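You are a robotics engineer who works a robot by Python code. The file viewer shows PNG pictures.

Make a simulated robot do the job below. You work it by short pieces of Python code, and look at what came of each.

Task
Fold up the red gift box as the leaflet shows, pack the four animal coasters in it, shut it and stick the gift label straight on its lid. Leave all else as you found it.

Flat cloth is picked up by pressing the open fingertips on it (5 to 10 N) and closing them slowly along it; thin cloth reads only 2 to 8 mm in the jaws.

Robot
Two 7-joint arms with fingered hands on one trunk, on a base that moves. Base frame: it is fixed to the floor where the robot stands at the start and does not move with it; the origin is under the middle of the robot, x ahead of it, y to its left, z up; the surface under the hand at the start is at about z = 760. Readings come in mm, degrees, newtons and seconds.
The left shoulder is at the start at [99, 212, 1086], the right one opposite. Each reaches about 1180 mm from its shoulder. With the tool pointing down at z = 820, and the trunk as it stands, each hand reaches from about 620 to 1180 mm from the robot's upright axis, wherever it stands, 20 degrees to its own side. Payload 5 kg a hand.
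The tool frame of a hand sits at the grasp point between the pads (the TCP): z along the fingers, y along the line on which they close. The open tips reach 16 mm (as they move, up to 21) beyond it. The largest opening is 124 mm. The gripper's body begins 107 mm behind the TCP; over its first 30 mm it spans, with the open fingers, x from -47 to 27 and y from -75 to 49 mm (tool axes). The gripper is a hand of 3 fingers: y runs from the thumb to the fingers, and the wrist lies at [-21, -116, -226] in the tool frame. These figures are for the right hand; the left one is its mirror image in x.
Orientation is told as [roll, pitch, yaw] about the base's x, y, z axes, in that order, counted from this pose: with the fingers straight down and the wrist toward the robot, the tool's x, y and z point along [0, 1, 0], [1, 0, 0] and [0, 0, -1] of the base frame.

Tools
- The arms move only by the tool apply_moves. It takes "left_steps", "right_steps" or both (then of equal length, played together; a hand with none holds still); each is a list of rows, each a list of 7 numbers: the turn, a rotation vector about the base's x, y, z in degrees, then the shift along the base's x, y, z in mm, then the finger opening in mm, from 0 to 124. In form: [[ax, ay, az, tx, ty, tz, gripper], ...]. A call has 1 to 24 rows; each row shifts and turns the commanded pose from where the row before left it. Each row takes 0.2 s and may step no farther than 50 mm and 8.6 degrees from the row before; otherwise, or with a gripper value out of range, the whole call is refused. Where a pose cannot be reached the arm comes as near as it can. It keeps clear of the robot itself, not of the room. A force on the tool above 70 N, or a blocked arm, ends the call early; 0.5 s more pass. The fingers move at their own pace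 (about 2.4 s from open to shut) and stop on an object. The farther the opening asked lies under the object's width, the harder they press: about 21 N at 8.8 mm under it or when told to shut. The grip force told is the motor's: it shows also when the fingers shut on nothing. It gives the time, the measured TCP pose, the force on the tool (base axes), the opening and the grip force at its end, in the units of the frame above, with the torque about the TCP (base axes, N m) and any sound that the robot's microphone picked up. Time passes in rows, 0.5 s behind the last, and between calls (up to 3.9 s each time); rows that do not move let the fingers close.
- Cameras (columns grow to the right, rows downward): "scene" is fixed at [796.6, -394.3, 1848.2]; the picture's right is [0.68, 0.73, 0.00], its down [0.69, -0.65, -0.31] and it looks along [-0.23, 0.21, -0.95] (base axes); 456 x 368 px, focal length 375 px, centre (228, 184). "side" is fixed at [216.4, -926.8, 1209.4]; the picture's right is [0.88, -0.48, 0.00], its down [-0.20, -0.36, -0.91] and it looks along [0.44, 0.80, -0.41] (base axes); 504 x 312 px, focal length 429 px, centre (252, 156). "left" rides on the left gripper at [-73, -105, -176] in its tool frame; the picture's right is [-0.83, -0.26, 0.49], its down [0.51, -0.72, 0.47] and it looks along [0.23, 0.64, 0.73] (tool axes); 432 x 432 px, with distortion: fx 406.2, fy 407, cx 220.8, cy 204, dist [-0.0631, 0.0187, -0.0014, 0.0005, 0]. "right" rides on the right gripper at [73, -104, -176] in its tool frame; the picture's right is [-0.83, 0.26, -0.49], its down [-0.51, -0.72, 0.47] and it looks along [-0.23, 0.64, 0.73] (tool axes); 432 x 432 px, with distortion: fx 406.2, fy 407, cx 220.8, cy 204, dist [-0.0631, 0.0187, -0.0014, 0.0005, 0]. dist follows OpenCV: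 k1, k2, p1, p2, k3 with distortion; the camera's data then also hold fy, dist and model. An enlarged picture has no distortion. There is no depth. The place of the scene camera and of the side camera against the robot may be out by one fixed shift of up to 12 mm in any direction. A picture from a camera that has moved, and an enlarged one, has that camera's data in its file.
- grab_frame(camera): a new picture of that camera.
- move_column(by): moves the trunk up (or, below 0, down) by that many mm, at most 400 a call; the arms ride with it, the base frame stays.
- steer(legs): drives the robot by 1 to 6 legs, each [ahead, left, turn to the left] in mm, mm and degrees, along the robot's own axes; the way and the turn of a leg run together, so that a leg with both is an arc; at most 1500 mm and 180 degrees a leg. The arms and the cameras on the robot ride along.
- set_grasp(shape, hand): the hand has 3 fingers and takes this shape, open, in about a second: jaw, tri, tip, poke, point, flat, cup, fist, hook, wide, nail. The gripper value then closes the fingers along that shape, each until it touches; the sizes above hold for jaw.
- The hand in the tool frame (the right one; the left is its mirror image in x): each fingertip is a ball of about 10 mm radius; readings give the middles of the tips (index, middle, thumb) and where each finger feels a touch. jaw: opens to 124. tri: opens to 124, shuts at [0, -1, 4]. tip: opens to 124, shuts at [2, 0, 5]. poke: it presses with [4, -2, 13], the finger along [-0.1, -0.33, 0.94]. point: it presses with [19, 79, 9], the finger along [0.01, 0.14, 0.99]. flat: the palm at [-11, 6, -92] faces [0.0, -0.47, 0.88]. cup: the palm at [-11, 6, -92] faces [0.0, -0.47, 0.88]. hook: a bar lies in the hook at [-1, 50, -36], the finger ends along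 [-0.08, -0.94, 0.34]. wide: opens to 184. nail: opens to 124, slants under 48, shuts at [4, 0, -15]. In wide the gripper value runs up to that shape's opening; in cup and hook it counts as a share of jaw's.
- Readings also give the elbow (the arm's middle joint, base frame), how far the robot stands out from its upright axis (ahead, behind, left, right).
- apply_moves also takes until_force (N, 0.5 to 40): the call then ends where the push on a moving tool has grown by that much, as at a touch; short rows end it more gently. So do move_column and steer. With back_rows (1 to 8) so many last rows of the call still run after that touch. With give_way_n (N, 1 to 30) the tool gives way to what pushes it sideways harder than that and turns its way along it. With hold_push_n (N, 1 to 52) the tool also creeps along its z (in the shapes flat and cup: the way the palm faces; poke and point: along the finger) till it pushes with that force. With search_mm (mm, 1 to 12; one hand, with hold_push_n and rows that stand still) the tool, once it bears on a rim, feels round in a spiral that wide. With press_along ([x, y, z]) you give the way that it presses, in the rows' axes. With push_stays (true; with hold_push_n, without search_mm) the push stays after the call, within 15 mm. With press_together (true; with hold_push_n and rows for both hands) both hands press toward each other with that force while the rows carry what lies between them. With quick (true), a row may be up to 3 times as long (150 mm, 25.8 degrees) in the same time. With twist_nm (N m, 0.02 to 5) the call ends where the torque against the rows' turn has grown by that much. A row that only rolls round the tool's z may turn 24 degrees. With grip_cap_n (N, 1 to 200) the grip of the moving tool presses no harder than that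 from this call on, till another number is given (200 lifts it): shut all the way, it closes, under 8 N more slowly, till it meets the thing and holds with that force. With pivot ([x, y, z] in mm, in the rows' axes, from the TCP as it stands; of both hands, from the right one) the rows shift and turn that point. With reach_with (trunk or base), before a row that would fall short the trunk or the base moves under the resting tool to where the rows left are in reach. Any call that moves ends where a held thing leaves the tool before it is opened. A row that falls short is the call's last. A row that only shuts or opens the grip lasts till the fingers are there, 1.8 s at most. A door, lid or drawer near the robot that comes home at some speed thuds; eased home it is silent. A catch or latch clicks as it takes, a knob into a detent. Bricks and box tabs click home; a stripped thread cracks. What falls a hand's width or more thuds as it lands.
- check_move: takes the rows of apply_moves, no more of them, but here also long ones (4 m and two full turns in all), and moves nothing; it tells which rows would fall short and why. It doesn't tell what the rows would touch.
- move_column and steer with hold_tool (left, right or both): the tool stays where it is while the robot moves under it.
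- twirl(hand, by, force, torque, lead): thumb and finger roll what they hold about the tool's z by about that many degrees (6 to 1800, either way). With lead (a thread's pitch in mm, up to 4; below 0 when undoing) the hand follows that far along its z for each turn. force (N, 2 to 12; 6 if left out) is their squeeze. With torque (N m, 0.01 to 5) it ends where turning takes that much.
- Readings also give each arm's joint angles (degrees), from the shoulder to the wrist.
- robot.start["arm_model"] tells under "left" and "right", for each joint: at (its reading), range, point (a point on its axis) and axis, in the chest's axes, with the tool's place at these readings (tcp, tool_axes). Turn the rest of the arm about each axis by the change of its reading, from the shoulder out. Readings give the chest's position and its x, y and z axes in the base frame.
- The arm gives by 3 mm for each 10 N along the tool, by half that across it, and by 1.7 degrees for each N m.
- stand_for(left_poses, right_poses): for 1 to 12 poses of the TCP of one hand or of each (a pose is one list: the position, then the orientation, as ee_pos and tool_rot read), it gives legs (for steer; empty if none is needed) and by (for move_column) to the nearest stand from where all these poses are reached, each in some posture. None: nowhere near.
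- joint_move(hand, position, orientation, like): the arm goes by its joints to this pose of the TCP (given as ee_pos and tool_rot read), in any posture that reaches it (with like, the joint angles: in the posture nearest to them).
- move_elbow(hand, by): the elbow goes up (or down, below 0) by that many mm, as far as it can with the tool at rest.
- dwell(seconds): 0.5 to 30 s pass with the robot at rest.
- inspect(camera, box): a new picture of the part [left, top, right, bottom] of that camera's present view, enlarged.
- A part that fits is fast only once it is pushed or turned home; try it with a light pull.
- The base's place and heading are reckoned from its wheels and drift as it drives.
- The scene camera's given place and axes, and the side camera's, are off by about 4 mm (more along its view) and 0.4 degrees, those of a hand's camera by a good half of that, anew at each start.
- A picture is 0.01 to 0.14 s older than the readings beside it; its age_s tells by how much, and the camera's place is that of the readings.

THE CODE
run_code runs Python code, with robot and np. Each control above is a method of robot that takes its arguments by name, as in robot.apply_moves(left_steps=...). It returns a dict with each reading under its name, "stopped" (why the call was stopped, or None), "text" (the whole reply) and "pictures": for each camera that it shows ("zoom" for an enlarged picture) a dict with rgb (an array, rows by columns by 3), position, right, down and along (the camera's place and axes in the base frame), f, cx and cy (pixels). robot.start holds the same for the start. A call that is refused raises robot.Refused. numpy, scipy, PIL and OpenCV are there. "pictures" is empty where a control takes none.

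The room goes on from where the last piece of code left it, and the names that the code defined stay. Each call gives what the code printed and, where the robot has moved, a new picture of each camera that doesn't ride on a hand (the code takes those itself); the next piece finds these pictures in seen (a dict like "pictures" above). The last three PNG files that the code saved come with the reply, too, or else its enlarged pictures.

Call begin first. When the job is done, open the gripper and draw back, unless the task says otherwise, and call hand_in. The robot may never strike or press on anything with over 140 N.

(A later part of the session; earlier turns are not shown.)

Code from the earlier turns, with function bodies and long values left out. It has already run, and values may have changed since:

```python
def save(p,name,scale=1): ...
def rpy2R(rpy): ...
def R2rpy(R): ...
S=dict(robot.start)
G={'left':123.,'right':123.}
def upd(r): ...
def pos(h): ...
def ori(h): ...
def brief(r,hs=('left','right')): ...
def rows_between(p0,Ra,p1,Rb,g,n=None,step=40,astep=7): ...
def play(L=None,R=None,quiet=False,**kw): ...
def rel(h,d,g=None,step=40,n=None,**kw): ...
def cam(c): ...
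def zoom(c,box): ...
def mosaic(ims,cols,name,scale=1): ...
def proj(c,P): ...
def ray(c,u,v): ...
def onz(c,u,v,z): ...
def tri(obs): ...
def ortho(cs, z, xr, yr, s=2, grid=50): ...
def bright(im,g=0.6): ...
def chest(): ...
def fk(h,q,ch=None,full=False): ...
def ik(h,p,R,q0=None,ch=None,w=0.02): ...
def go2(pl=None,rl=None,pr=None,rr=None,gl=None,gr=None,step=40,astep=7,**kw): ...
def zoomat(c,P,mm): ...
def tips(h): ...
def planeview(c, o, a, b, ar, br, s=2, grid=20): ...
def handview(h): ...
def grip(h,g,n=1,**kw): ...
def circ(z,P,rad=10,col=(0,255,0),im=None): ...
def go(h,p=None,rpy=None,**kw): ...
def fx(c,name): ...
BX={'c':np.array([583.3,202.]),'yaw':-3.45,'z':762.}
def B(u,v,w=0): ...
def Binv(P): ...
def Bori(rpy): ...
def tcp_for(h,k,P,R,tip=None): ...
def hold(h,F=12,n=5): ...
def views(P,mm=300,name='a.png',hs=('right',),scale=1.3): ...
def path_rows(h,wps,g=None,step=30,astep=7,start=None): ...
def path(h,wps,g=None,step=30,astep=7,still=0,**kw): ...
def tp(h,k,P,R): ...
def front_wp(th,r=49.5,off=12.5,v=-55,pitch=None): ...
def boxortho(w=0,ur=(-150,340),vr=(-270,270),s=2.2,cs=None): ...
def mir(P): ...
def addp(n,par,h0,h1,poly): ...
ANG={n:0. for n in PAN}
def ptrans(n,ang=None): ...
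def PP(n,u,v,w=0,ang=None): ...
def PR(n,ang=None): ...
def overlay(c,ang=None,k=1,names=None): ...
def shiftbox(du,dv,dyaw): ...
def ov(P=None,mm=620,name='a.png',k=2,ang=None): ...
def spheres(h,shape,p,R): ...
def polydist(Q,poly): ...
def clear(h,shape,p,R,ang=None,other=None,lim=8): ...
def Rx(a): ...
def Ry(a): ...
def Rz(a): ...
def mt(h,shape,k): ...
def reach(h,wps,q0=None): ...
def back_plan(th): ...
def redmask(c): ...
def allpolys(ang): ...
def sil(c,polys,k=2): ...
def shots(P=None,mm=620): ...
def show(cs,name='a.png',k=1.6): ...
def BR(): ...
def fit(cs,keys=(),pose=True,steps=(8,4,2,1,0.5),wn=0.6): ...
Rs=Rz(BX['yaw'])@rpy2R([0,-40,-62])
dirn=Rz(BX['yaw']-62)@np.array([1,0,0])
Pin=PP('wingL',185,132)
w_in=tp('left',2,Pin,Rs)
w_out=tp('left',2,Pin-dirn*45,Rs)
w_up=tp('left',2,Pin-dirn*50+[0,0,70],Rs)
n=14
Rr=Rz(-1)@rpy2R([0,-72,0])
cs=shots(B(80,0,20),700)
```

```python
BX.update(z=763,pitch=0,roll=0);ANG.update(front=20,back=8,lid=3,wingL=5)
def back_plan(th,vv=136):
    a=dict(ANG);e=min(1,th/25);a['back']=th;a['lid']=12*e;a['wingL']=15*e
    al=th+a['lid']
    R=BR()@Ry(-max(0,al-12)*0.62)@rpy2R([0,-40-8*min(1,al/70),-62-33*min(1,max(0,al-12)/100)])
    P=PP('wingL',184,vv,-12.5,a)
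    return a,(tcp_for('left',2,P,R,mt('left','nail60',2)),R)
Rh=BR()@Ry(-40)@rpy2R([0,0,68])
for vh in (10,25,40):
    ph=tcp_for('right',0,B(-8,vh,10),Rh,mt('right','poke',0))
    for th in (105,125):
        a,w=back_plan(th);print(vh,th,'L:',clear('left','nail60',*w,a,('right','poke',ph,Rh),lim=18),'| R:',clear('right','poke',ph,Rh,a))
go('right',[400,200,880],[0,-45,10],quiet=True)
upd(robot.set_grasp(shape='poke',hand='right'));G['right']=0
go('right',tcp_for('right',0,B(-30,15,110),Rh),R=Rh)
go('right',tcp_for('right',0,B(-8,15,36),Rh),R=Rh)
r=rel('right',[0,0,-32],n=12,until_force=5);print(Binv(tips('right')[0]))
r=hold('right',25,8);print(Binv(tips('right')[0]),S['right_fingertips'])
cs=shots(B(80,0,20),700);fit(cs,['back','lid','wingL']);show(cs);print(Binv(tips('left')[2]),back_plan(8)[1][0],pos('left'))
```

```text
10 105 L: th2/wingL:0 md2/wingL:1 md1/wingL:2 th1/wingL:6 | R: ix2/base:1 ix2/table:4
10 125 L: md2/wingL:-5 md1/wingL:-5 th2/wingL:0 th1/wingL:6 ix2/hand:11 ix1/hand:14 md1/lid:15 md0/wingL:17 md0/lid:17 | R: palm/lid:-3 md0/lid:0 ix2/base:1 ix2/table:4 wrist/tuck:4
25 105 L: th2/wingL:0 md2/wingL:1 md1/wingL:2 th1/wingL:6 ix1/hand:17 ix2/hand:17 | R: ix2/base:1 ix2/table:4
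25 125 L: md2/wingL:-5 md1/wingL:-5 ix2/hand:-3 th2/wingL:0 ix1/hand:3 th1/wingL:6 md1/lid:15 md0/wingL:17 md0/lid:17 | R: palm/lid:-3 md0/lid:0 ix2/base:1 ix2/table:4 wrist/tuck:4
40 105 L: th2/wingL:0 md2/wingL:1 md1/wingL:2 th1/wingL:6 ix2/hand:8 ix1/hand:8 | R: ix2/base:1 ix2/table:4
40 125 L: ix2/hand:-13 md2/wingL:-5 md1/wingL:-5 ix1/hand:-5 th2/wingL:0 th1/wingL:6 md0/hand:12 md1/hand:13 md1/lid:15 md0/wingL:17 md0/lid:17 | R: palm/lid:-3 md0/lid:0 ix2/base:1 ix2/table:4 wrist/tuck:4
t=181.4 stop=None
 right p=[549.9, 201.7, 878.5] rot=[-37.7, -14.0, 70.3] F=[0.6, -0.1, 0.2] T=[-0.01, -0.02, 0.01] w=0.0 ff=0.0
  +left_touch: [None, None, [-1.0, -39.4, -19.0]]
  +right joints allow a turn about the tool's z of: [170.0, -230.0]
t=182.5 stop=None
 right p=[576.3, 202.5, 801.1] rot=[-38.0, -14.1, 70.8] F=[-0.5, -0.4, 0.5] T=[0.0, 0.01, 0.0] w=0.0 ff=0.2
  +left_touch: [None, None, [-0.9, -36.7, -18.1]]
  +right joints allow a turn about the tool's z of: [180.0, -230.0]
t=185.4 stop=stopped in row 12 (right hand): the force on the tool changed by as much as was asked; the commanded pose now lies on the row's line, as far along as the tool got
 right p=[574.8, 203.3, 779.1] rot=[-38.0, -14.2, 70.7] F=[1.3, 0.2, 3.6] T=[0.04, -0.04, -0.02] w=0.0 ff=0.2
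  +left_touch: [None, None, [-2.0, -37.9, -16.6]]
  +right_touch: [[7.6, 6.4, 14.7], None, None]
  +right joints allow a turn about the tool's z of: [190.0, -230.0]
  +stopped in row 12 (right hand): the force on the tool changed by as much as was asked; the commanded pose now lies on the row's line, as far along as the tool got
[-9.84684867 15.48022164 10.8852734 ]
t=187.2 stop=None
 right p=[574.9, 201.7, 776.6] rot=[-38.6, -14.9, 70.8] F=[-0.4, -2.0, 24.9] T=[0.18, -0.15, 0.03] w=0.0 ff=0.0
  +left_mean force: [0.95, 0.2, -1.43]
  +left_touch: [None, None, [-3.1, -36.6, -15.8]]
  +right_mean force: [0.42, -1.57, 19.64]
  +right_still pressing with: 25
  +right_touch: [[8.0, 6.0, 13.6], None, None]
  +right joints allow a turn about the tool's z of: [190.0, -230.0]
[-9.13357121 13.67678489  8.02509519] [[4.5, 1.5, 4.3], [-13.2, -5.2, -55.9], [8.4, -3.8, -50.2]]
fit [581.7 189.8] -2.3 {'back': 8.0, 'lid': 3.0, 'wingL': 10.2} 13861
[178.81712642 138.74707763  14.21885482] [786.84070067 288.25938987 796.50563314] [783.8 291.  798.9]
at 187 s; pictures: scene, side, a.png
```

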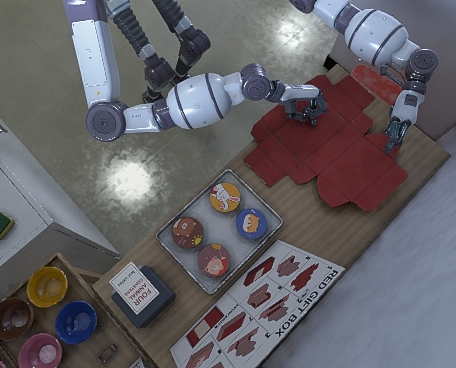

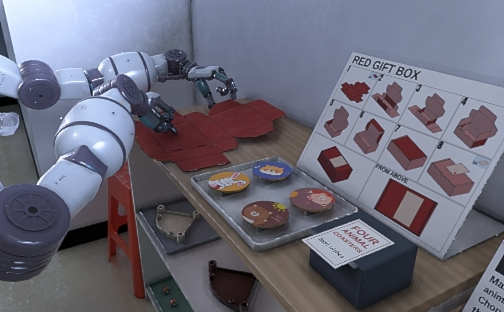

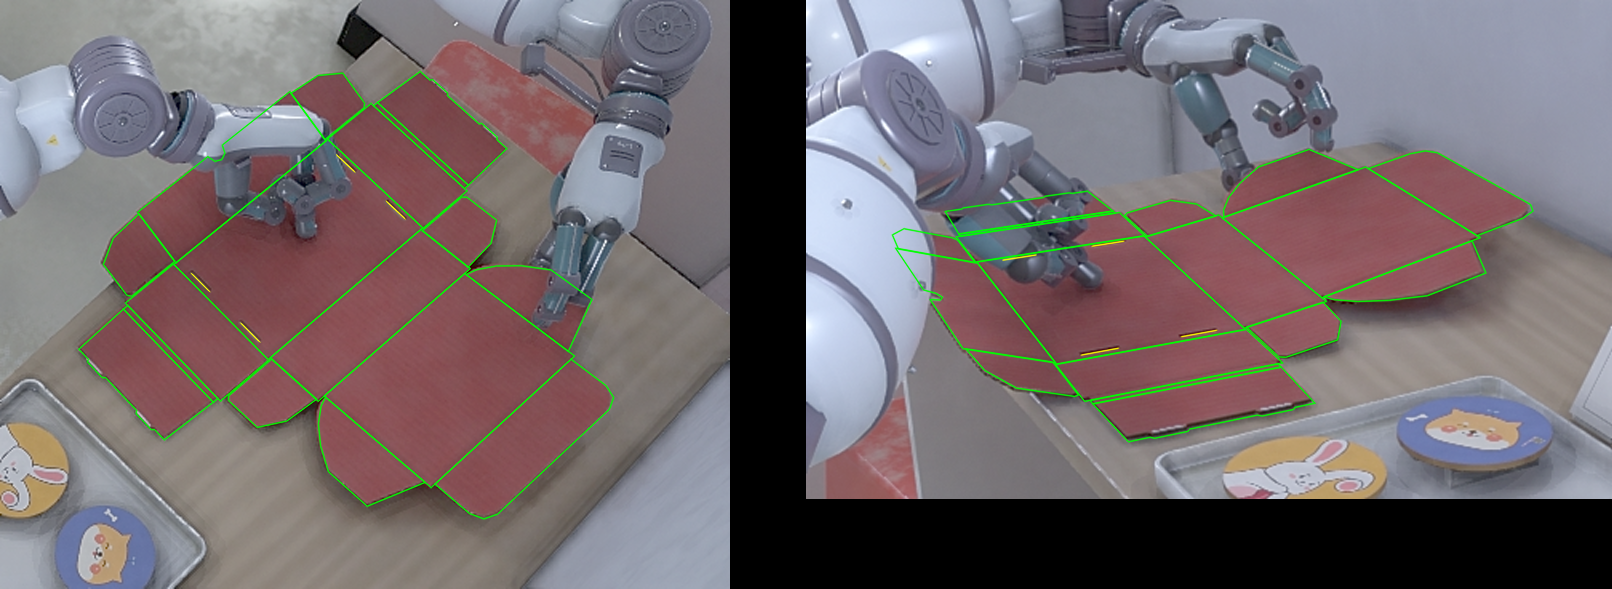

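```python
def back_plan(th,vv=135,lid=12,wing=20):
    a=dict(ANG);e=min(1,th/25);a['back']=th;a['lid']=lid*e;a['wingL']=wing*e
    al=th+a['lid']
    R=BR()@Ry(-max(0,al-12)*0.66)@rpy2R([0,-40-15*min(1,al/60),-62-30*min(1,max(0,al-12)/100)])
    P=PP('wingL',184,vv,-12.5,a)
    return a,(tcp_for('left',2,P,R,mt('left','nail60',2)),R)
r=path('left',[back_plan(t)[1] for t in (12,17,22,28,35)],step=10,still=3)
ANG.update(back=35,lid=12,wingL=20)
cs=shots(B(60,0,50),700);fit(cs,['back','lid','wingL']);show(cs)
Rn,t=ptrans('wingL');print('thumb in wing frame',(Binv(tips('left')[2])-t)@Rn)
save(bright(cam('left')),'b.png',1.5)
```

```text
t=190.1 stop=None
 left p=[739.3, 290.8, 870.0] rot=[38.4, -52.7, -105.5] F=[1.6, 0.3, -0.3] T=[-0.02, -0.03, -0.04] w=59.9 ff=0.2
  +left_mean force: [1.36, 0.33, -1.99]
  +left_touch: [None, None, [-5.0, -32.6, -9.4]]
  +right_mean force: [1.66, -1.45, 25.2]
  +right_still pressing with: 25
  +right_touch: [[8.5, 5.8, 14.2], None, None]
  +left joints allow a turn about the tool's z of: [70.0, -70.0]
fit [581.4 189.8] -2.36 {'back': 37.6, 'lid': 6.5, 'wingL': 16.5} 10678
thumb in wing frame [185.81199651 135.4617202  -10.60081654]
at 190 s; pictures: scene, side, a.png, b.png
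```

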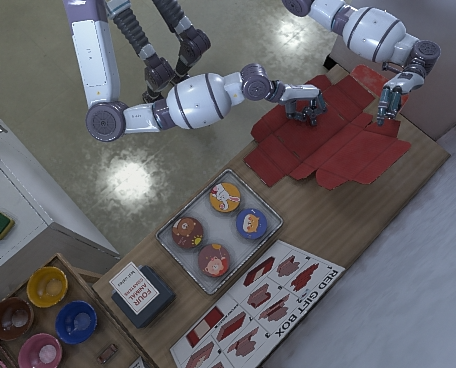

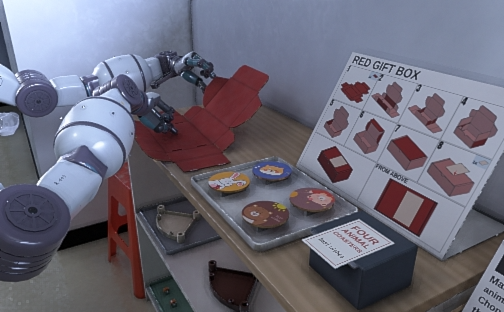

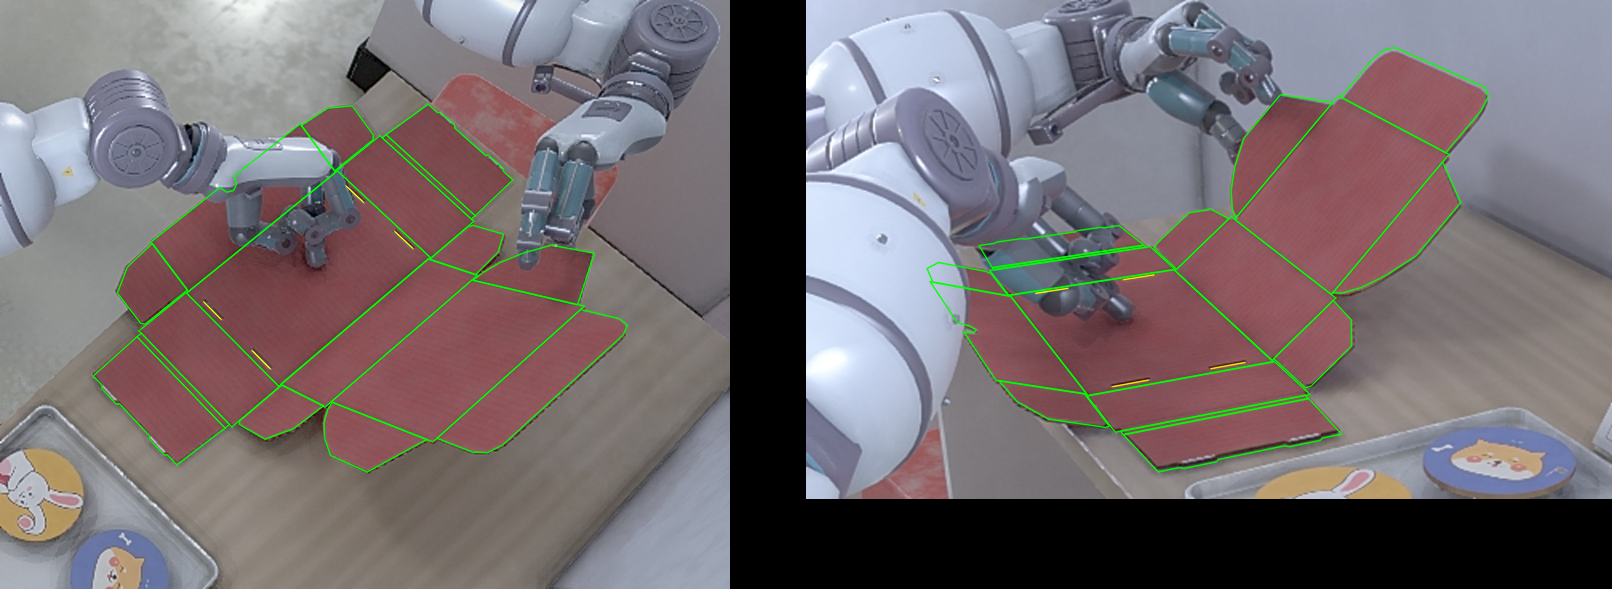

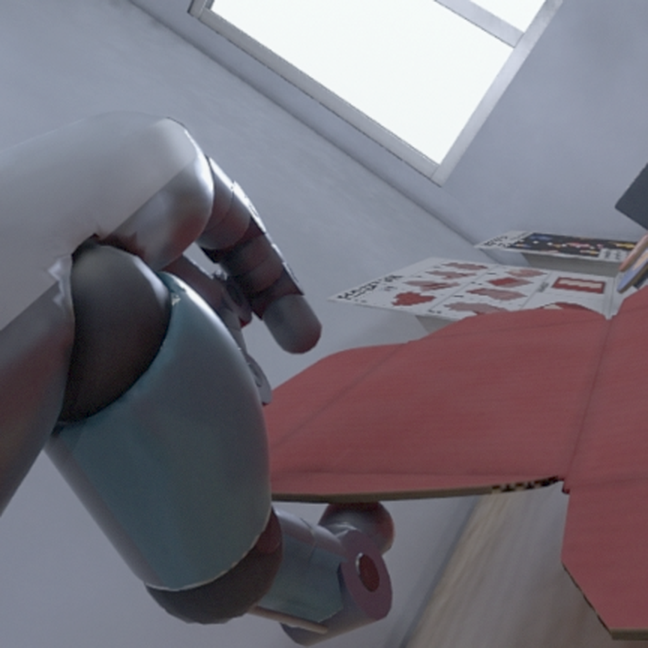

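```python
print(S['left_joint angles'],S['left_elbow'])
W=[back_plan(t,lid=8,wing=17)[1] for t in np.arange(43,124,5)]
def chk(h,wps):
    rows=path_rows(h,wps,None,1000,1000)
    print(robot.check_move(**{h+'_steps':[[float(x) for x in r] for r in rows[:24]]})['text'])
chk('left',W);print(reach('left',W[::4]))
for th in (100,112,123):
    a,w=back_plan(th,lid=8,wing=17);print(th,'L:',clear('left','nail60',*w,a,('right','poke',pos('right'),ori('right')),lim=18),'| R:',clear('right','poke',pos('right'),ori('right'),a))
r=path('left',W[:10],step=12,still=3)
ANG.update(back=88,lid=8,wingL=17)
cs=shots(B(40,0,80),700);fit(cs,['back','lid','wingL']);show(cs)
Rn,t=ptrans('wingL');print('thumb in wing frame',(Binv(tips('left')[2])-t)@Rn,S['left_joint angles'],S['left_elbow'])
save(bright(cam('left')),'b.png',1.5)
```

```text
[87.3, 12.8, -5.7, 46.0, 106.8, -80.1, -104.4] [238.9, 486.9, 859.7]
every row is in reach
left fingertips at the last pose, as now bent (base frame): [[517.0, 282.0, 865.0], [529.0, 348.0, 879.0], [583.0, 327.0, 853.0]]
(['e0 m34 el[235, 498, 857]', 'e0 m28 el[217, 517, 841]', 'e0 m26 el[190, 545, 821]', 'e0 m25 el[157, 575, 803]', 'e0 m24 el[113, 579, 767]'], array([  67.36497663,   24.67625112,  -10.29272258,   82.35121532,
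        116.36233674,  -89.20127108, -147.10176215]))
100 L: th2/wingL:0 md2/wingL:5 md1/wingL:5 th1/wingL:7 | R: ix2/base:-1 ix2/table:2
112 L: th2/wingL:0 md2/wingL:1 md1/wingL:2 th1/wingL:7 | R: ix2/base:-1 ix2/table:2
123 L: md2/wingL:-1 md1/wingL:-1 th2/wingL:0 th1/wingL:7 | R: ix2/base:-1 ix2/table:2
t=193.9 stop=None
 left p=[623.8, 297.8, 896.9] rot=[70.4, -29.3, -141.2] F=[1.7, 2.7, 1.1] T=[0.07, -0.04, 0.01] w=60.6 ff=0.1
  +left_mean force: [1.69, 1.35, 0.62]
  +left_touch: [None, None, [-6.0, -33.3, -6.9]]
  +right_mean force: [-0.78, -5.23, 24.25]
  +right_still pressing with: 25
  +right_touch: [[7.9, 7.7, 14.3], None, None]
  +left joints allow a turn about the tool's z of: [60.0, -100.0]
fit [581.9 190.4] -2.9 {'back': 87.1, 'lid': 7.1, 'wingL': 22.2} 9757
thumb in wing frame [184.0393129  137.60046614 -11.35196297] [77.4, 16.1, -3.9, 67.6, 110.6, -93.9, -124.8] [183.2, 518.3, 802.0]
at 194 s; pictures: scene, side, a.png, b.png
```

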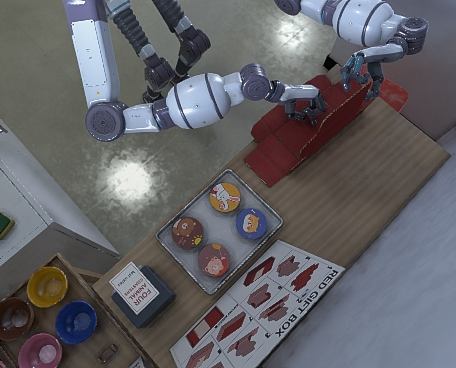

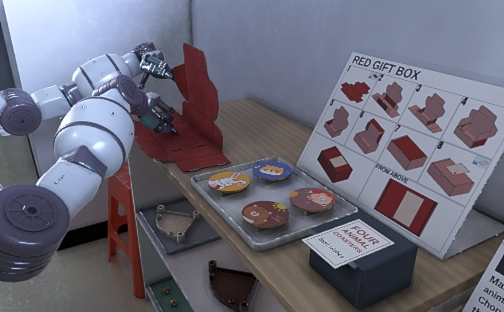

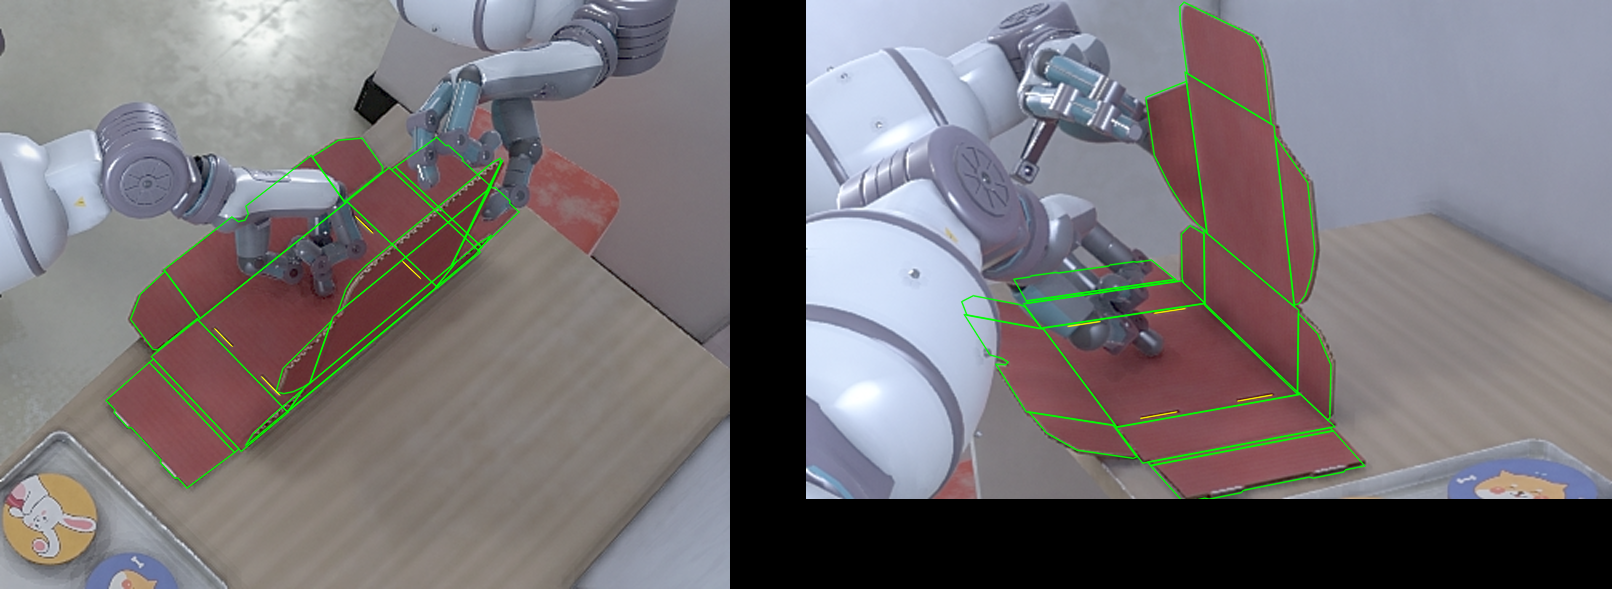

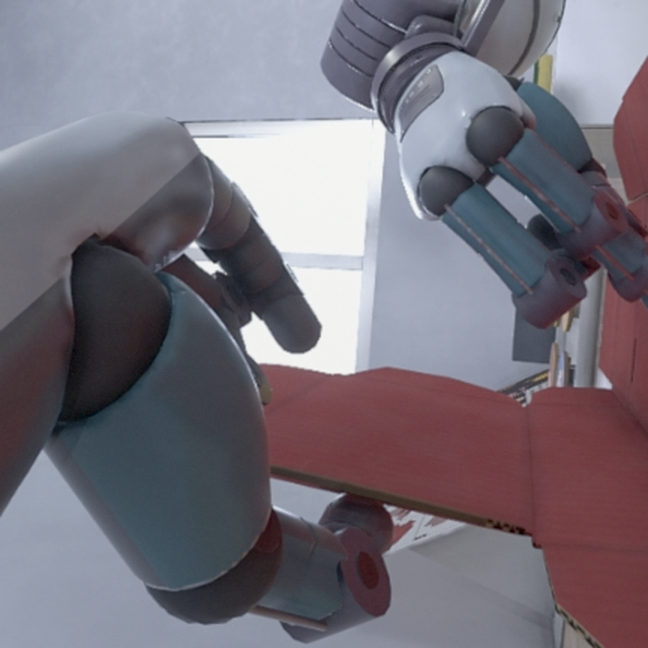

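```python
def back_plan(th,vv=135,lid=8,wing=22,dw=0):
    a=dict(ANG);a['back']=th;a['lid']=lid;a['wingL']=wing
    al=th+a['lid']
    R=BR()@Ry(-max(0,al-12)*0.66-max(0,th-85)*0.3)@rpy2R([0,-55,-62-30*min(1,max(0,al-12)/100)])
    P=PP('wingL',184,vv,-12-dw,a)
    return a,(tcp_for('left',2,P,R,mt('left','nail60',2)),R)
W=[back_plan(t)[1] for t in (92,96,100,104,108,112,116)]
chk('left',W)
r=path('left',W,step=12,still=3)
ANG.update(back=116,lid=8,wingL=22)
cs=shots(B(20,0,80),700);fit(cs,['back','lid','wingL']);show(cs)
print(S['left_joint angles'],S['left_elbow'])
W=[back_plan(t,lid=l,wing=w)[1] for t,l,w in ((110,6,17),(103,4,12),(96,2,7),(89,0,2),(82,0,0),(76,0,0))]
r=path('left',W,step=12,still=3)
ANG.update(back=86,lid=0,wingL=0)
cs=shots(B(40,0,100),700);fit(cs,['back','lid','wingL']);show(cs,'b.png')
```

```text
every row is in reach
left fingertips at the last pose, as now bent (base frame): [[528.0, 281.0, 866.0], [539.0, 348.0, 881.0], [595.0, 326.0, 860.0]]
t=196.1 stop=None
 left p=[562.2, 299.0, 865.0] rot=[84.3, -4.1, -147.9] F=[0.8, 1.2, 1.6] T=[0.04, -0.05, -0.03] w=60.2 ff=0.1
  +left_mean force: [1.66, 1.07, 0.82]
  +left_touch: [None, None, [-5.0, -32.9, -7.0]]
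  +right_mean force: [-2.55, -6.95, 24.09]
  +right_still pressing with: 25
  +right_touch: [[7.6, 8.4, 15.2], None, None]
  +left joints allow a turn about the tool's z of: [30.0, -140.0]
fit [581.9 192.3] -2.77 {'back': 114.9, 'lid': 7.5, 'wingL': 25.0} 8556
[67.9, 17.7, -2.2, 80.5, 108.1, -96.8, -149.7] [127.7, 529.7, 752.4]
t=200.1 stop=None
 left p=[677.9, 295.2, 896.5] rot=[62.8, -41.9, -133.0] F=[1.0, 0.3, -1.0] T=[-0.01, -0.02, -0.01] w=60.2 ff=0.1
  +left_mean force: [-0.09, -0.01, -0.38]
  +right_mean force: [-2.55, -6.85, 23.98]
  +right_still pressing with: 25
  +right_touch: [[8.3, 9.4, 15.3], None, None]
  +left joints allow a turn about the tool's z of: [70.0, -90.0]
fit [580.7 191. ] -2.59 {'back': 70.8, 'lid': 5.8, 'wingL': 12.9} 8384
at 200 s; pictures: scene, side, a.png, b.png
```

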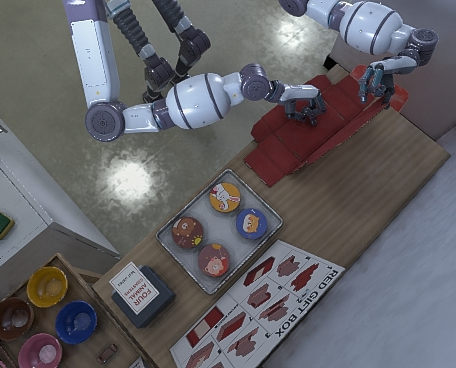

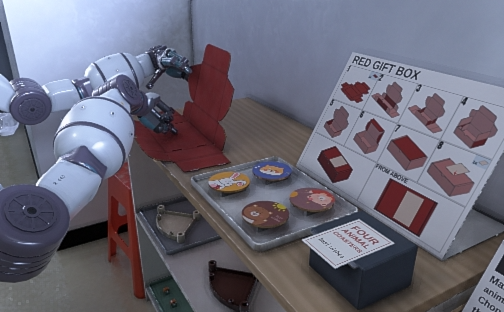

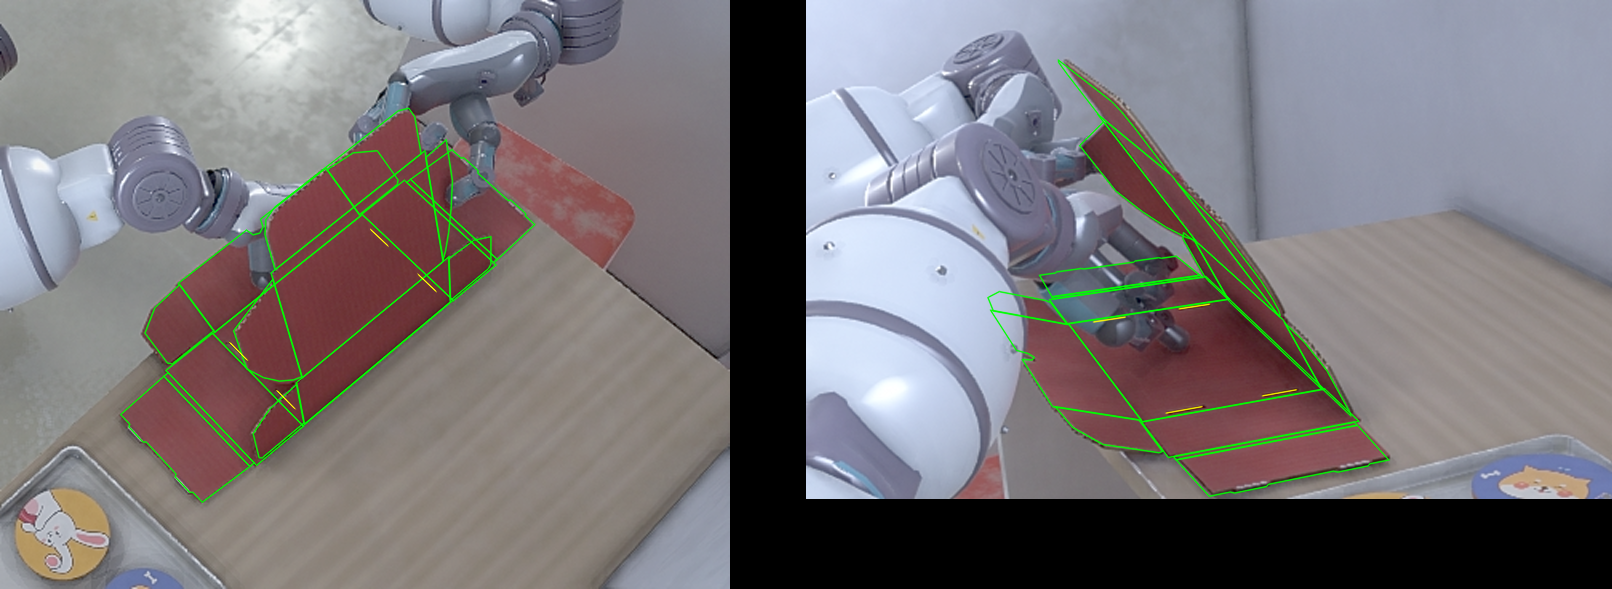

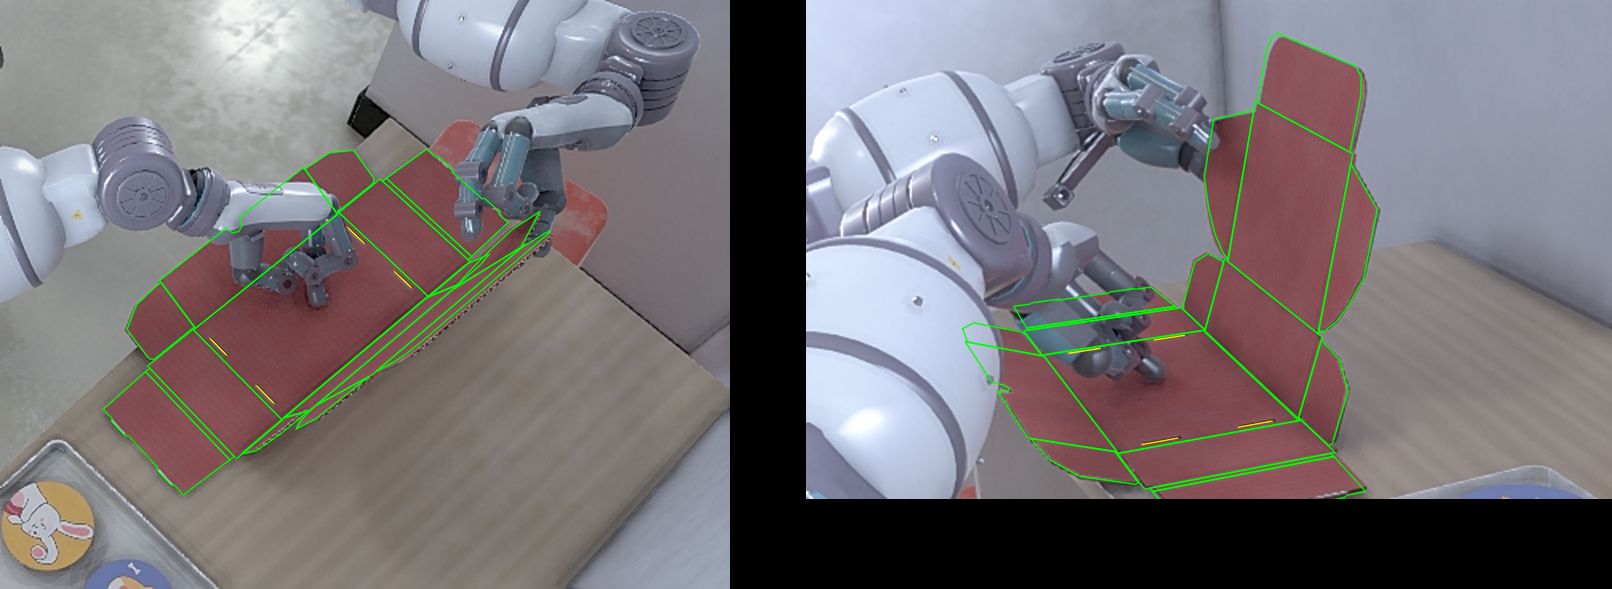

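```python
r=path('left',[back_plan(t,lid=3,wing=5)[1] for t in (68,62)],step=12,still=3)
cs=shots(B(40,0,100),700);fit(cs,['back','lid','wingL'],steps=(4,2,1,.5));show(cs,'a.png')
W=[back_plan(t,lid=l,wing=w)[1] for t,l,w in ((70,5,13),(78,6,15),(86,7,18),(94,8,21),(102,8,23),(109,8,25),(116,8,25))]
r=path('left',W,step=12,still=6)
for i in range(3):
    r=upd(robot.dwell(seconds=8));print(r['clock'],r['left_force'],r.get('left_mean force'))
ANG.update(back=116,lid=8,wingL=22)
cs=shots(B(20,0,80),700);fit(cs,['back','lid','wingL'],steps=(4,2,1,.5))
W=[back_plan(t,lid=l,wing=w)[1] for t,l,w in ((110,7,22),(103,6,20),(96,5,17),(89,5,14),(82,4,12),(74,4,10),(66,4,8))]
r=path('left',W,step=12,still=3)
ANG.update(back=76,lid=5,wingL=12)
cs=shots(B(40,0,100),700);fit(cs,['back','lid','wingL']);show(cs,'b.png')
```

```text
t=201.4 stop=None
 left p=[699.6, 294.0, 891.7] rot=[56.2, -47.7, -125.9] F=[-0.2, -0.4, -1.2] T=[0.0, 0.02, 0.02] w=60.2 ff=0.0
  +left_mean force: [0.02, -0.08, -0.04]
  +right_mean force: [-2.59, -6.86, 23.43]
  +right_still pressing with: 25
  +right_touch: [[8.0, 9.4, 15.0], None, None]
  +left joints allow a turn about the tool's z of: [70.0, -80.0]
fit [581.2 191.5] -2.76 {'back': 67.1, 'lid': 2.8, 'wingL': 10.7} 8494
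t=205.7 stop=None
 left p=[561.3, 299.6, 863.8] rot=[84.4, -4.0, -147.6] F=[1.6, 0.5, 0.7] T=[0.01, -0.03, -0.03] w=60.4 ff=0.0
  +left_mean force: [1.04, 0.63, 0.48]
  +left_touch: [None, None, [-7.2, -33.4, -7.4]]
  +right_mean force: [-2.29, -7.0, 23.92]
  +right_still pressing with: 25
  +right_touch: [[7.9, 8.7, 15.5], None, None]
  +left joints allow a turn about the tool's z of: [30.0, -140.0]
213.7 [-0.4, 1.0, 0.1] [1.02, 0.47, 0.54]
221.7 [0.3, 0.1, 0.7] [0.92, 0.2, 0.38]
229.7 [0.5, 0.2, -0.1] [0.84, 0.32, 0.46]
fit [581.2 191.3] -2.68 {'back': 116.5, 'lid': 9.5, 'wingL': 19.8} 8571
t=233.2 stop=None
 left p=[686.3, 293.7, 896.0] rot=[59.7, -45.2, -129.8] F=[-0.2, 0.8, 0.8] T=[0.0, -0.02, 0.0] w=59.9 ff=0.1
  +left_mean force: [0.4, 0.03, -0.03]
  +right_mean force: [-2.39, -6.6, 23.76]
  +right_still pressing with: 25
  +right_touch: [[7.7, 9.6, 14.6], None, None]
  +left joints allow a turn about the tool's z of: [70.0, -80.0]
fit [581.3 189.8] -2.72 {'back': 76.0, 'lid': -1.5, 'wingL': 7.1} 8305
at 233 s; pictures: scene, side, a.png, b.png
```

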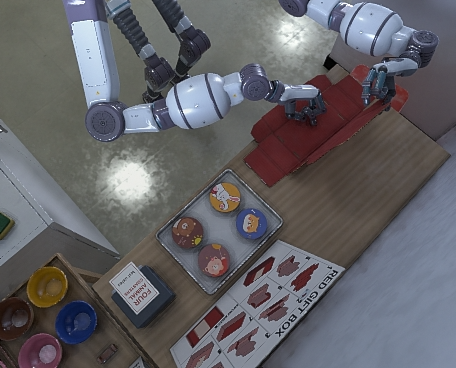

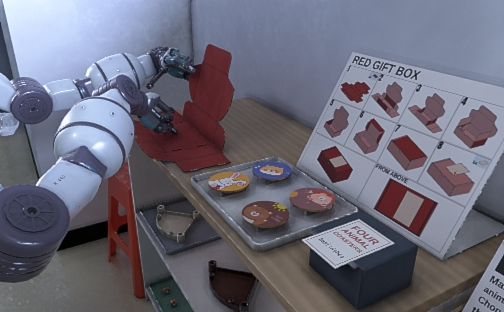

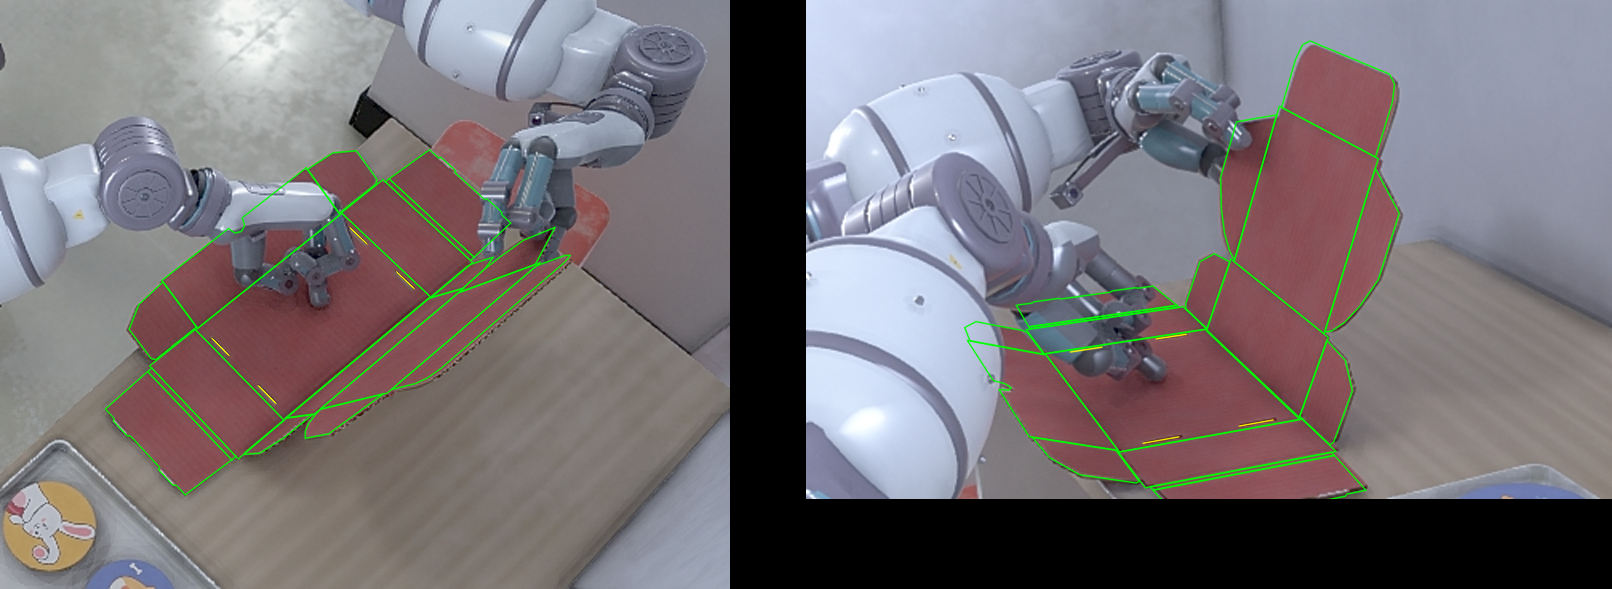

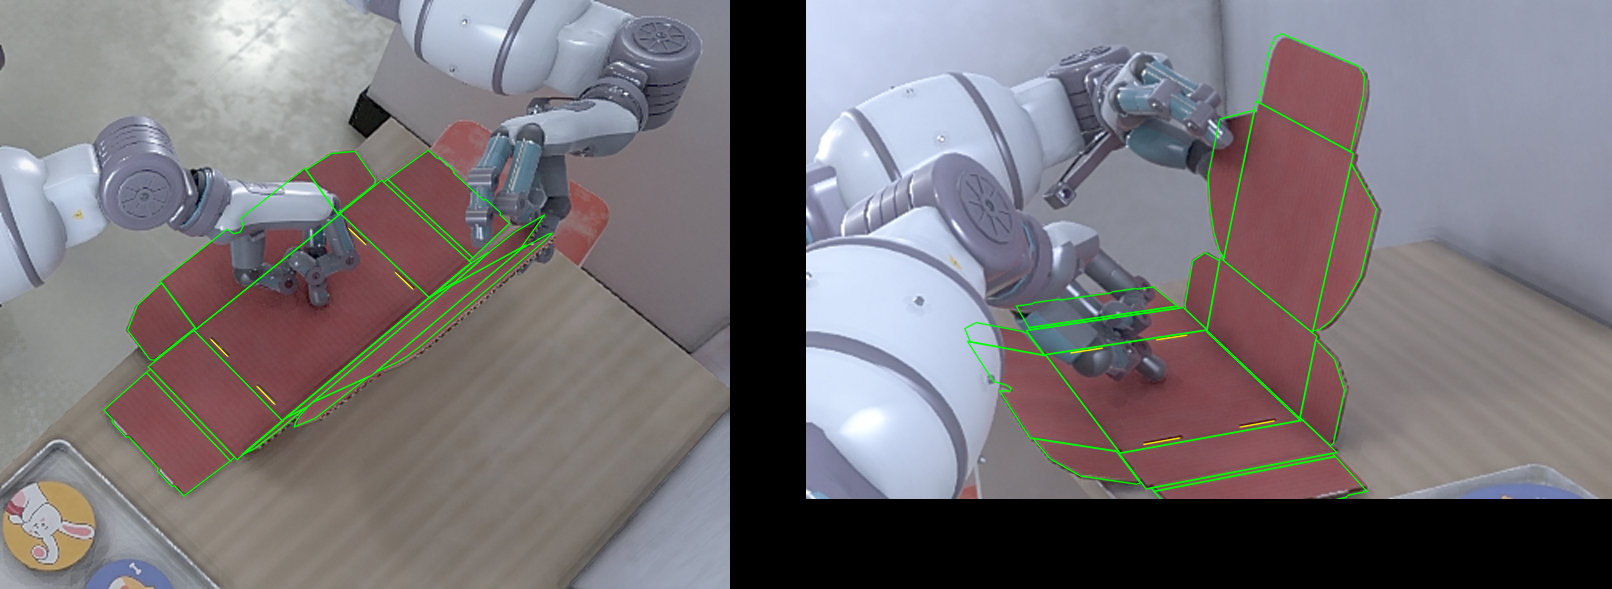

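```python
def back_plan(th,vv=135,lid=8,wing=22,dw=0,uu=184):
    a=dict(ANG);a['back']=th;a['lid']=lid;a['wingL']=wing
    al=th+a['lid']
    R=BR()@Ry(-min(100,max(0,al-12)*0.66+max(0,th-85)*0.3))@rpy2R([0,-55-max(0,th-116)*0.3,-62-30*min(1,max(0,al-12)/100)])
    P=PP('wingL',uu,vv,-12-dw,a)
    return a,(tcp_for('left',2,P,R,mt('left','nail60',2)),R)
a,w=back_plan(136,lid=7,wing=18)
print(reach('left',[back_plan(t)[1] for t in (100,116,126,136)]))
for yaw,lean,pit,u,v in [(68,40,0,-8,15),(80,45,0,-40,-20),(85,50,0,-35,-20),(85,50,0,-45,-30),(90,55,0,-30,-20),(90,45,-30,-45,-30),(80,50,-20,-40,-25),(75,50,0,-45,-25),(90,40,-40,-50,-40)]:
    Rh=BR()@Ry(-lean)@rpy2R([0,pit,yaw]);ph=tcp_for('right',0,B(u,v,10),Rh,mt('right','poke',0))
    print(yaw,lean,pit,u,v,clear('right','poke',ph,Rh,a,('left','nail60',*w),lim=12))
print(clear('left','nail60',*w,a,lim=15))
```

```text
(['e0 m25 el[157, 570, 801]', 'e0 m19 el[119, 573, 769]', 'e0 m8 el[106, 571, 758]', 'e0 m0 el[97, 571, 752]'], array([  64.64189306,   23.55848471,   -8.75399169,   80.61373609,
        114.81202026,  -96.9152566 , -171.99999999]))
68 40 0 -8 15 wrist/tuck:-27 palm/lid:-18 palm/tuck:-13 md0/lid:-12 wrist/lid:-12 md1/lid:-6 ix2/base:1 ix2/table:4 ix0/lid:6 md2/lid:6 wrist/wingR:10
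80 45 0 -40 -20 wrist/tuck:-5 ix2/base:1 ix2/table:4 palm/tuck:7 palm/lid:9
85 50 0 -35 -20 wrist/tuck:-3 ix2/base:1 ix2/table:4 palm/tuck:10 ix1/base:11
85 50 0 -45 -30 ix2/base:1 ix2/table:4 wrist/tuck:7 th1/front:10 ix1/base:11 th2/front:11 ix2/front:11 ix1/front:12
90 55 0 -30 -20 wrist/tuck:1 ix2/base:1 ix2/table:4 ix1/base:9 ix1/table:11
90 45 -30 -45 -30 ix2/base:1 wrist/wingR:1 ix2/table:4 th1/front:8 th1/base:8 palm/wingR:8 th2/front:9 th2/base:9 th1/table:11 th2/table:11 ix2/front:12 palm/lid:12
80 50 -20 -40 -25 ix2/base:1 ix2/table:4 th0/front:4 th1/front:5 th2/front:6 th1/base:6 th2/base:7 th0/feR:7 th1/table:9 th2/table:9 th1/feR:10 ix1/base:11
75 50 0 -45 -25 ix2/base:1 ix2/table:4 th1/front:7 th2/front:7 th0/front:9 ix1/base:11 ix2/front:12
90 40 -40 -50 -40 ix2/base:1 ix2/table:4 th1/base:5 th1/front:5 th2/base:5 th2/front:6 th0/feR:6 th0/outR:6 th1/table:7 th1/feR:8 th2/table:8 th1/outR:8 palm/wingR:8 th0/table:9 ix2/front:9 th0/base:10 th0/front:11 palm/lid:12
th2/wingL:-1 md2/wingL:5 md1/wingL:6 th1/wingL:9
at 233 s; pictures: none, as the robot has not moved
```

```python
def back_plan(th,vv=135,lid=8,wing=20,dw=0,uu=184):
    a=dict(ANG);a['back']=th;a['lid']=lid;a['wingL']=wing
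    al=th+a['lid']
    R=BR()@Ry(-min(86,max(0,al-12)*0.66+max(0,th-85)*0.3))@rpy2R([0,-55-max(0,th-110)*0.65,-62-30*min(1,max(0,al-12)/100)+max(0,th-110)*0.2])
    P=PP('wingL',uu,vv,-12-dw,a)
    return a,(tcp_for('left',2,P,R,mt('left','nail60',2)),R)
Rh=BR()@Ry(-48)@rpy2R([0,-4,78]);ph=tcp_for('right',0,B(-43,-25,10),Rh,mt('right','poke',0))
for th in (120,133):
    a,w=back_plan(th);print(clear('right','poke',ph,Rh,a,('left','nail60',*w),lim=12),'|',clear('left','nail60',*w,a,lim=15))
print(reach('left',[back_plan(t)[1] for t in (100,116,126,133)]),reach('right',[(ph,Rh)]))
rel('right',[0,0,22],n=3,quiet=True)
go('right',ph+[0,0,14],R=Rh,step=15)
r=rel('right',[0,0,-20],n=10,until_force=4);print(Binv(tips('right')[0]))
r=hold('right',22,8);print(Binv(tips('right')[0]),S['right_joint angles'],S['right_elbow'])
cs=shots(B(40,0,100),700);fit(cs,['back','lid','wingL'],steps=(4,2,1,.5));show(cs,'a.png')
```

```text
ix2/base:1 ix2/table:4 th1/front:9 th2/front:9 ix1/base:12 | th2/wingL:-1 md2/wingL:5 md1/wingL:6 th1/wingL:9
ix2/base:1 ix2/table:4 th1/front:9 th2/front:9 ix1/base:12 | md1/wingL:-7 md2/wingL:-7 th2/wingL:-1 th1/wingL:8
(['e0 m25 el[158, 570, 802]', 'e0 m18 el[131, 571, 778]', 'e0 m12 el[133, 571, 779]', 'e0 m9 el[137, 572, 783]'], array([  71.20527628,   24.04558486,  -13.92970599,   70.45570698,
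        125.56085178, -104.30718882, -162.42040954])) (['e0 m29 el[114, -311, 820]'], array([ 73.08453308,  38.03595986, -51.44190853, 114.66975286,
        32.22913542, -42.50130668, -28.79713118]))
t=235.7 stop=None
 right p=[535.5, 165.7, 791.9] rot=[-47.8, -11.8, 82.3] F=[0.2, -0.3, 0.3] T=[-0.02, -0.03, 0.0] w=0.0 ff=0.1
  +right joints allow a turn about the tool's z of: [220.0, -240.0]
t=238.2 stop=stopped in row 10 (right hand): the force on the tool changed by as much as was asked; the commanded pose now lies on the row's line, as far along as the tool got
 right p=[534.8, 164.2, 777.4] rot=[-47.8, -11.8, 82.2] F=[-0.3, -0.6, 1.9] T=[0.03, 0.01, 0.03] w=0.0 ff=0.0
  +right_touch: [[9.5, 5.4, 14.6], None, None]
  +right joints allow a turn about the tool's z of: [220.0, -240.0]
  +stopped in row 10 (right hand): the force on the tool changed by as much as was asked; the commanded pose now lies on the row's line, as far along as the tool got
[-45.71630968 -24.5932211    8.14966934]
t=240.0 stop=None
 right p=[535.5, 164.1, 776.9] rot=[-48.5, -12.4, 82.4] F=[1.4, -1.8, 20.9] T=[0.15, -0.15, -0.04] w=0.0 ff=0.1
  +left_mean force: [-0.08, -0.05, 0.15]
  +right_mean force: [-0.16, -1.66, 18.09]
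  +right_still pressing with: 22
  +right_touch: [[7.7, 6.2, 14.5], None, None]
  +right joints allow a turn about the tool's z of: [230.0, -240.0]
[-43.9746861  -24.45688474   8.50895222] [78.9, 41.9, -59.9, 114.9, 28.1, -37.7, -19.5] [131.5, -334.0, 858.3]
fit [584.  192.6] -3.66 {'back': 77.9, 'lid': -2.3, 'wingL': 6.4} 7671
at 240 s; pictures: scene, side, a.png
```

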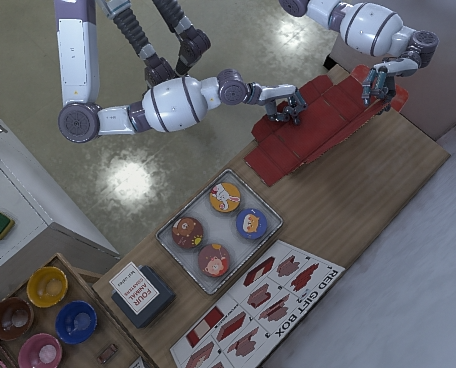

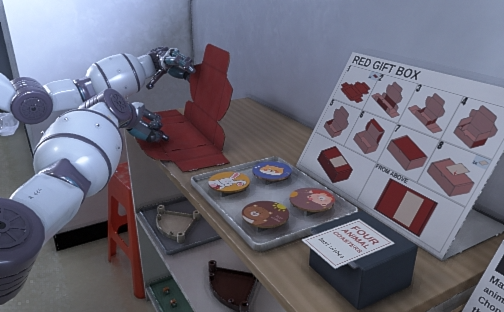

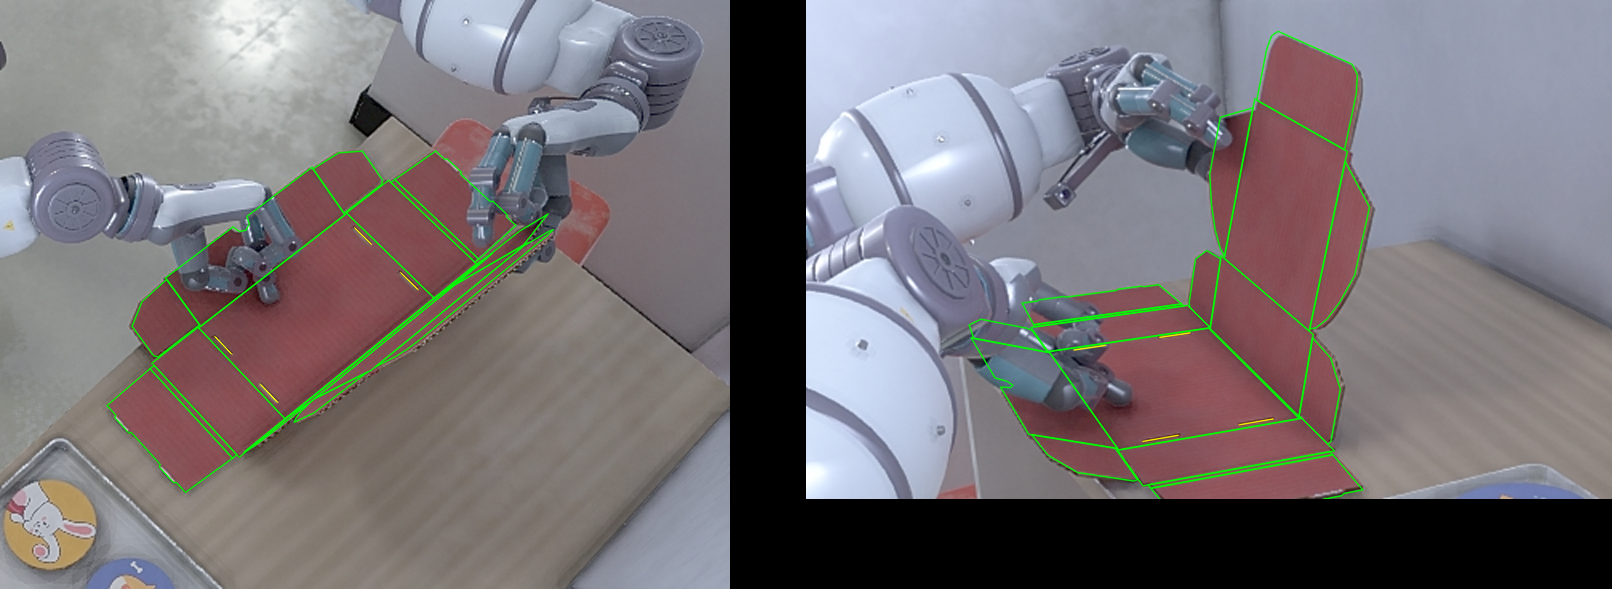

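```python
def back_plan(th,vv=136,lid=8,wing=20,dw=0,uu=190):
    a=dict(ANG);a['back']=th;a['lid']=lid;a['wingL']=wing
    al=th+a['lid']
    R=BR()@Ry(-min(94,max(0,al-12)*0.66+max(0,th-85)*0.3))@rpy2R([0,-55-max(0,th-110)*0.6,-62-30*min(1,max(0,al-12)/100)+max(0,th-110)*0.2])
    P=PP('wingL',uu,vv,-12-dw,a)
    return a,(tcp_for('left',2,P,R,mt('left','nail60',2)),R)
a,w=back_plan(131);print(clear('left','nail60',*w,a,lim=15))
W=[back_plan(t,lid=l,wing=w)[1] for t,l,w in ((72,2,8),(80,3,11),(88,4,13),(96,6,16),(104,7,18),(111,8,20),(118,8,20),(123,8,20),(127,8,20),(131,8,20))]
chk('left',W)
r=path('left',W,step=12,still=6)
r=upd(robot.dwell(seconds=20));print(r['clock'],r.get('left_mean force'),S['left_joint angles'])
ANG.update(back=130,lid=8,wingL=20)
cs=shots(B(0,0,70),700);fit(cs,['back','lid','wingL'],steps=(4,2,1,.5));show(cs)
W=[back_plan(t,lid=l,wing=w)[1] for t,l,w in ((124,7,20),(117,7,18),(110,6,16),(103,5,14),(96,4,12),(89,3,10),(82,2,8),(76,2,8))]
r=path('left',W,step=12,still=3)
ANG.update(back=86,lid=0,wingL=8)
cs=shots(B(40,0,100),700);fit(cs,['back','lid','wingL']);show(cs,'b.png')
```

```text
th2/wingL:-1 md1/wingL:2 md2/wingL:2 th1/wingL:9
every row is in reach
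left fingertips at the last pose, as now bent (base frame): [[492.0, 303.0, 844.0], [516.0, 368.0, 857.0], [567.0, 331.0, 848.0]]
t=245.6 stop=None
 left p=[529.9, 311.5, 845.6] rot=[93.7, 3.1, -160.9] F=[1.7, 1.3, 0.1] T=[0.01, -0.04, 0.02] w=59.9 ff=0.0
  +left_mean force: [1.37, 0.32, 0.71]
  +left_touch: [None, None, [-7.2, -34.2, -6.0]]
  +right_mean force: [1.09, 0.14, 21.7]
  +right_still pressing with: 22
  +right_touch: [[8.0, 5.4, 15.4], None, None]
  +left joints allow a turn about the tool's z of: [10.0, -360.0]
265.6 [0.87, 0.37, 0.69] [69.1, 17.7, -2.9, 73.1, 114.7, -109.7, -165.7]
fit [577.3 187.6] -2.7 {'back': 130.3, 'lid': 3.8, 'wingL': 19.0} 9536
t=269.5 stop=None
 left p=[664.6, 292.6, 909.4] rot=[64.0, -41.0, -134.6] F=[-1.0, -0.1, -0.3] T=[-0.01, 0.0, 0.04] w=60.7 ff=0.0
  +left_mean force: [-0.1, -0.09, 0.38]
  +left_touch: [None, [20.8, -3.8, -33.4], None]
  +right_mean force: [-0.52, 4.25, 21.51]
  +right_still pressing with: 22
  +right_touch: [[9.4, -4.5, 12.1], None, None]
  +left joints allow a turn about the tool's z of: [70.0, -90.0]
fit [577.6 186.7] -2.92 {'back': 81.9, 'lid': 0.7, 'wingL': 6.6} 7647
at 270 s; pictures: scene, side, a.png, b.png
```

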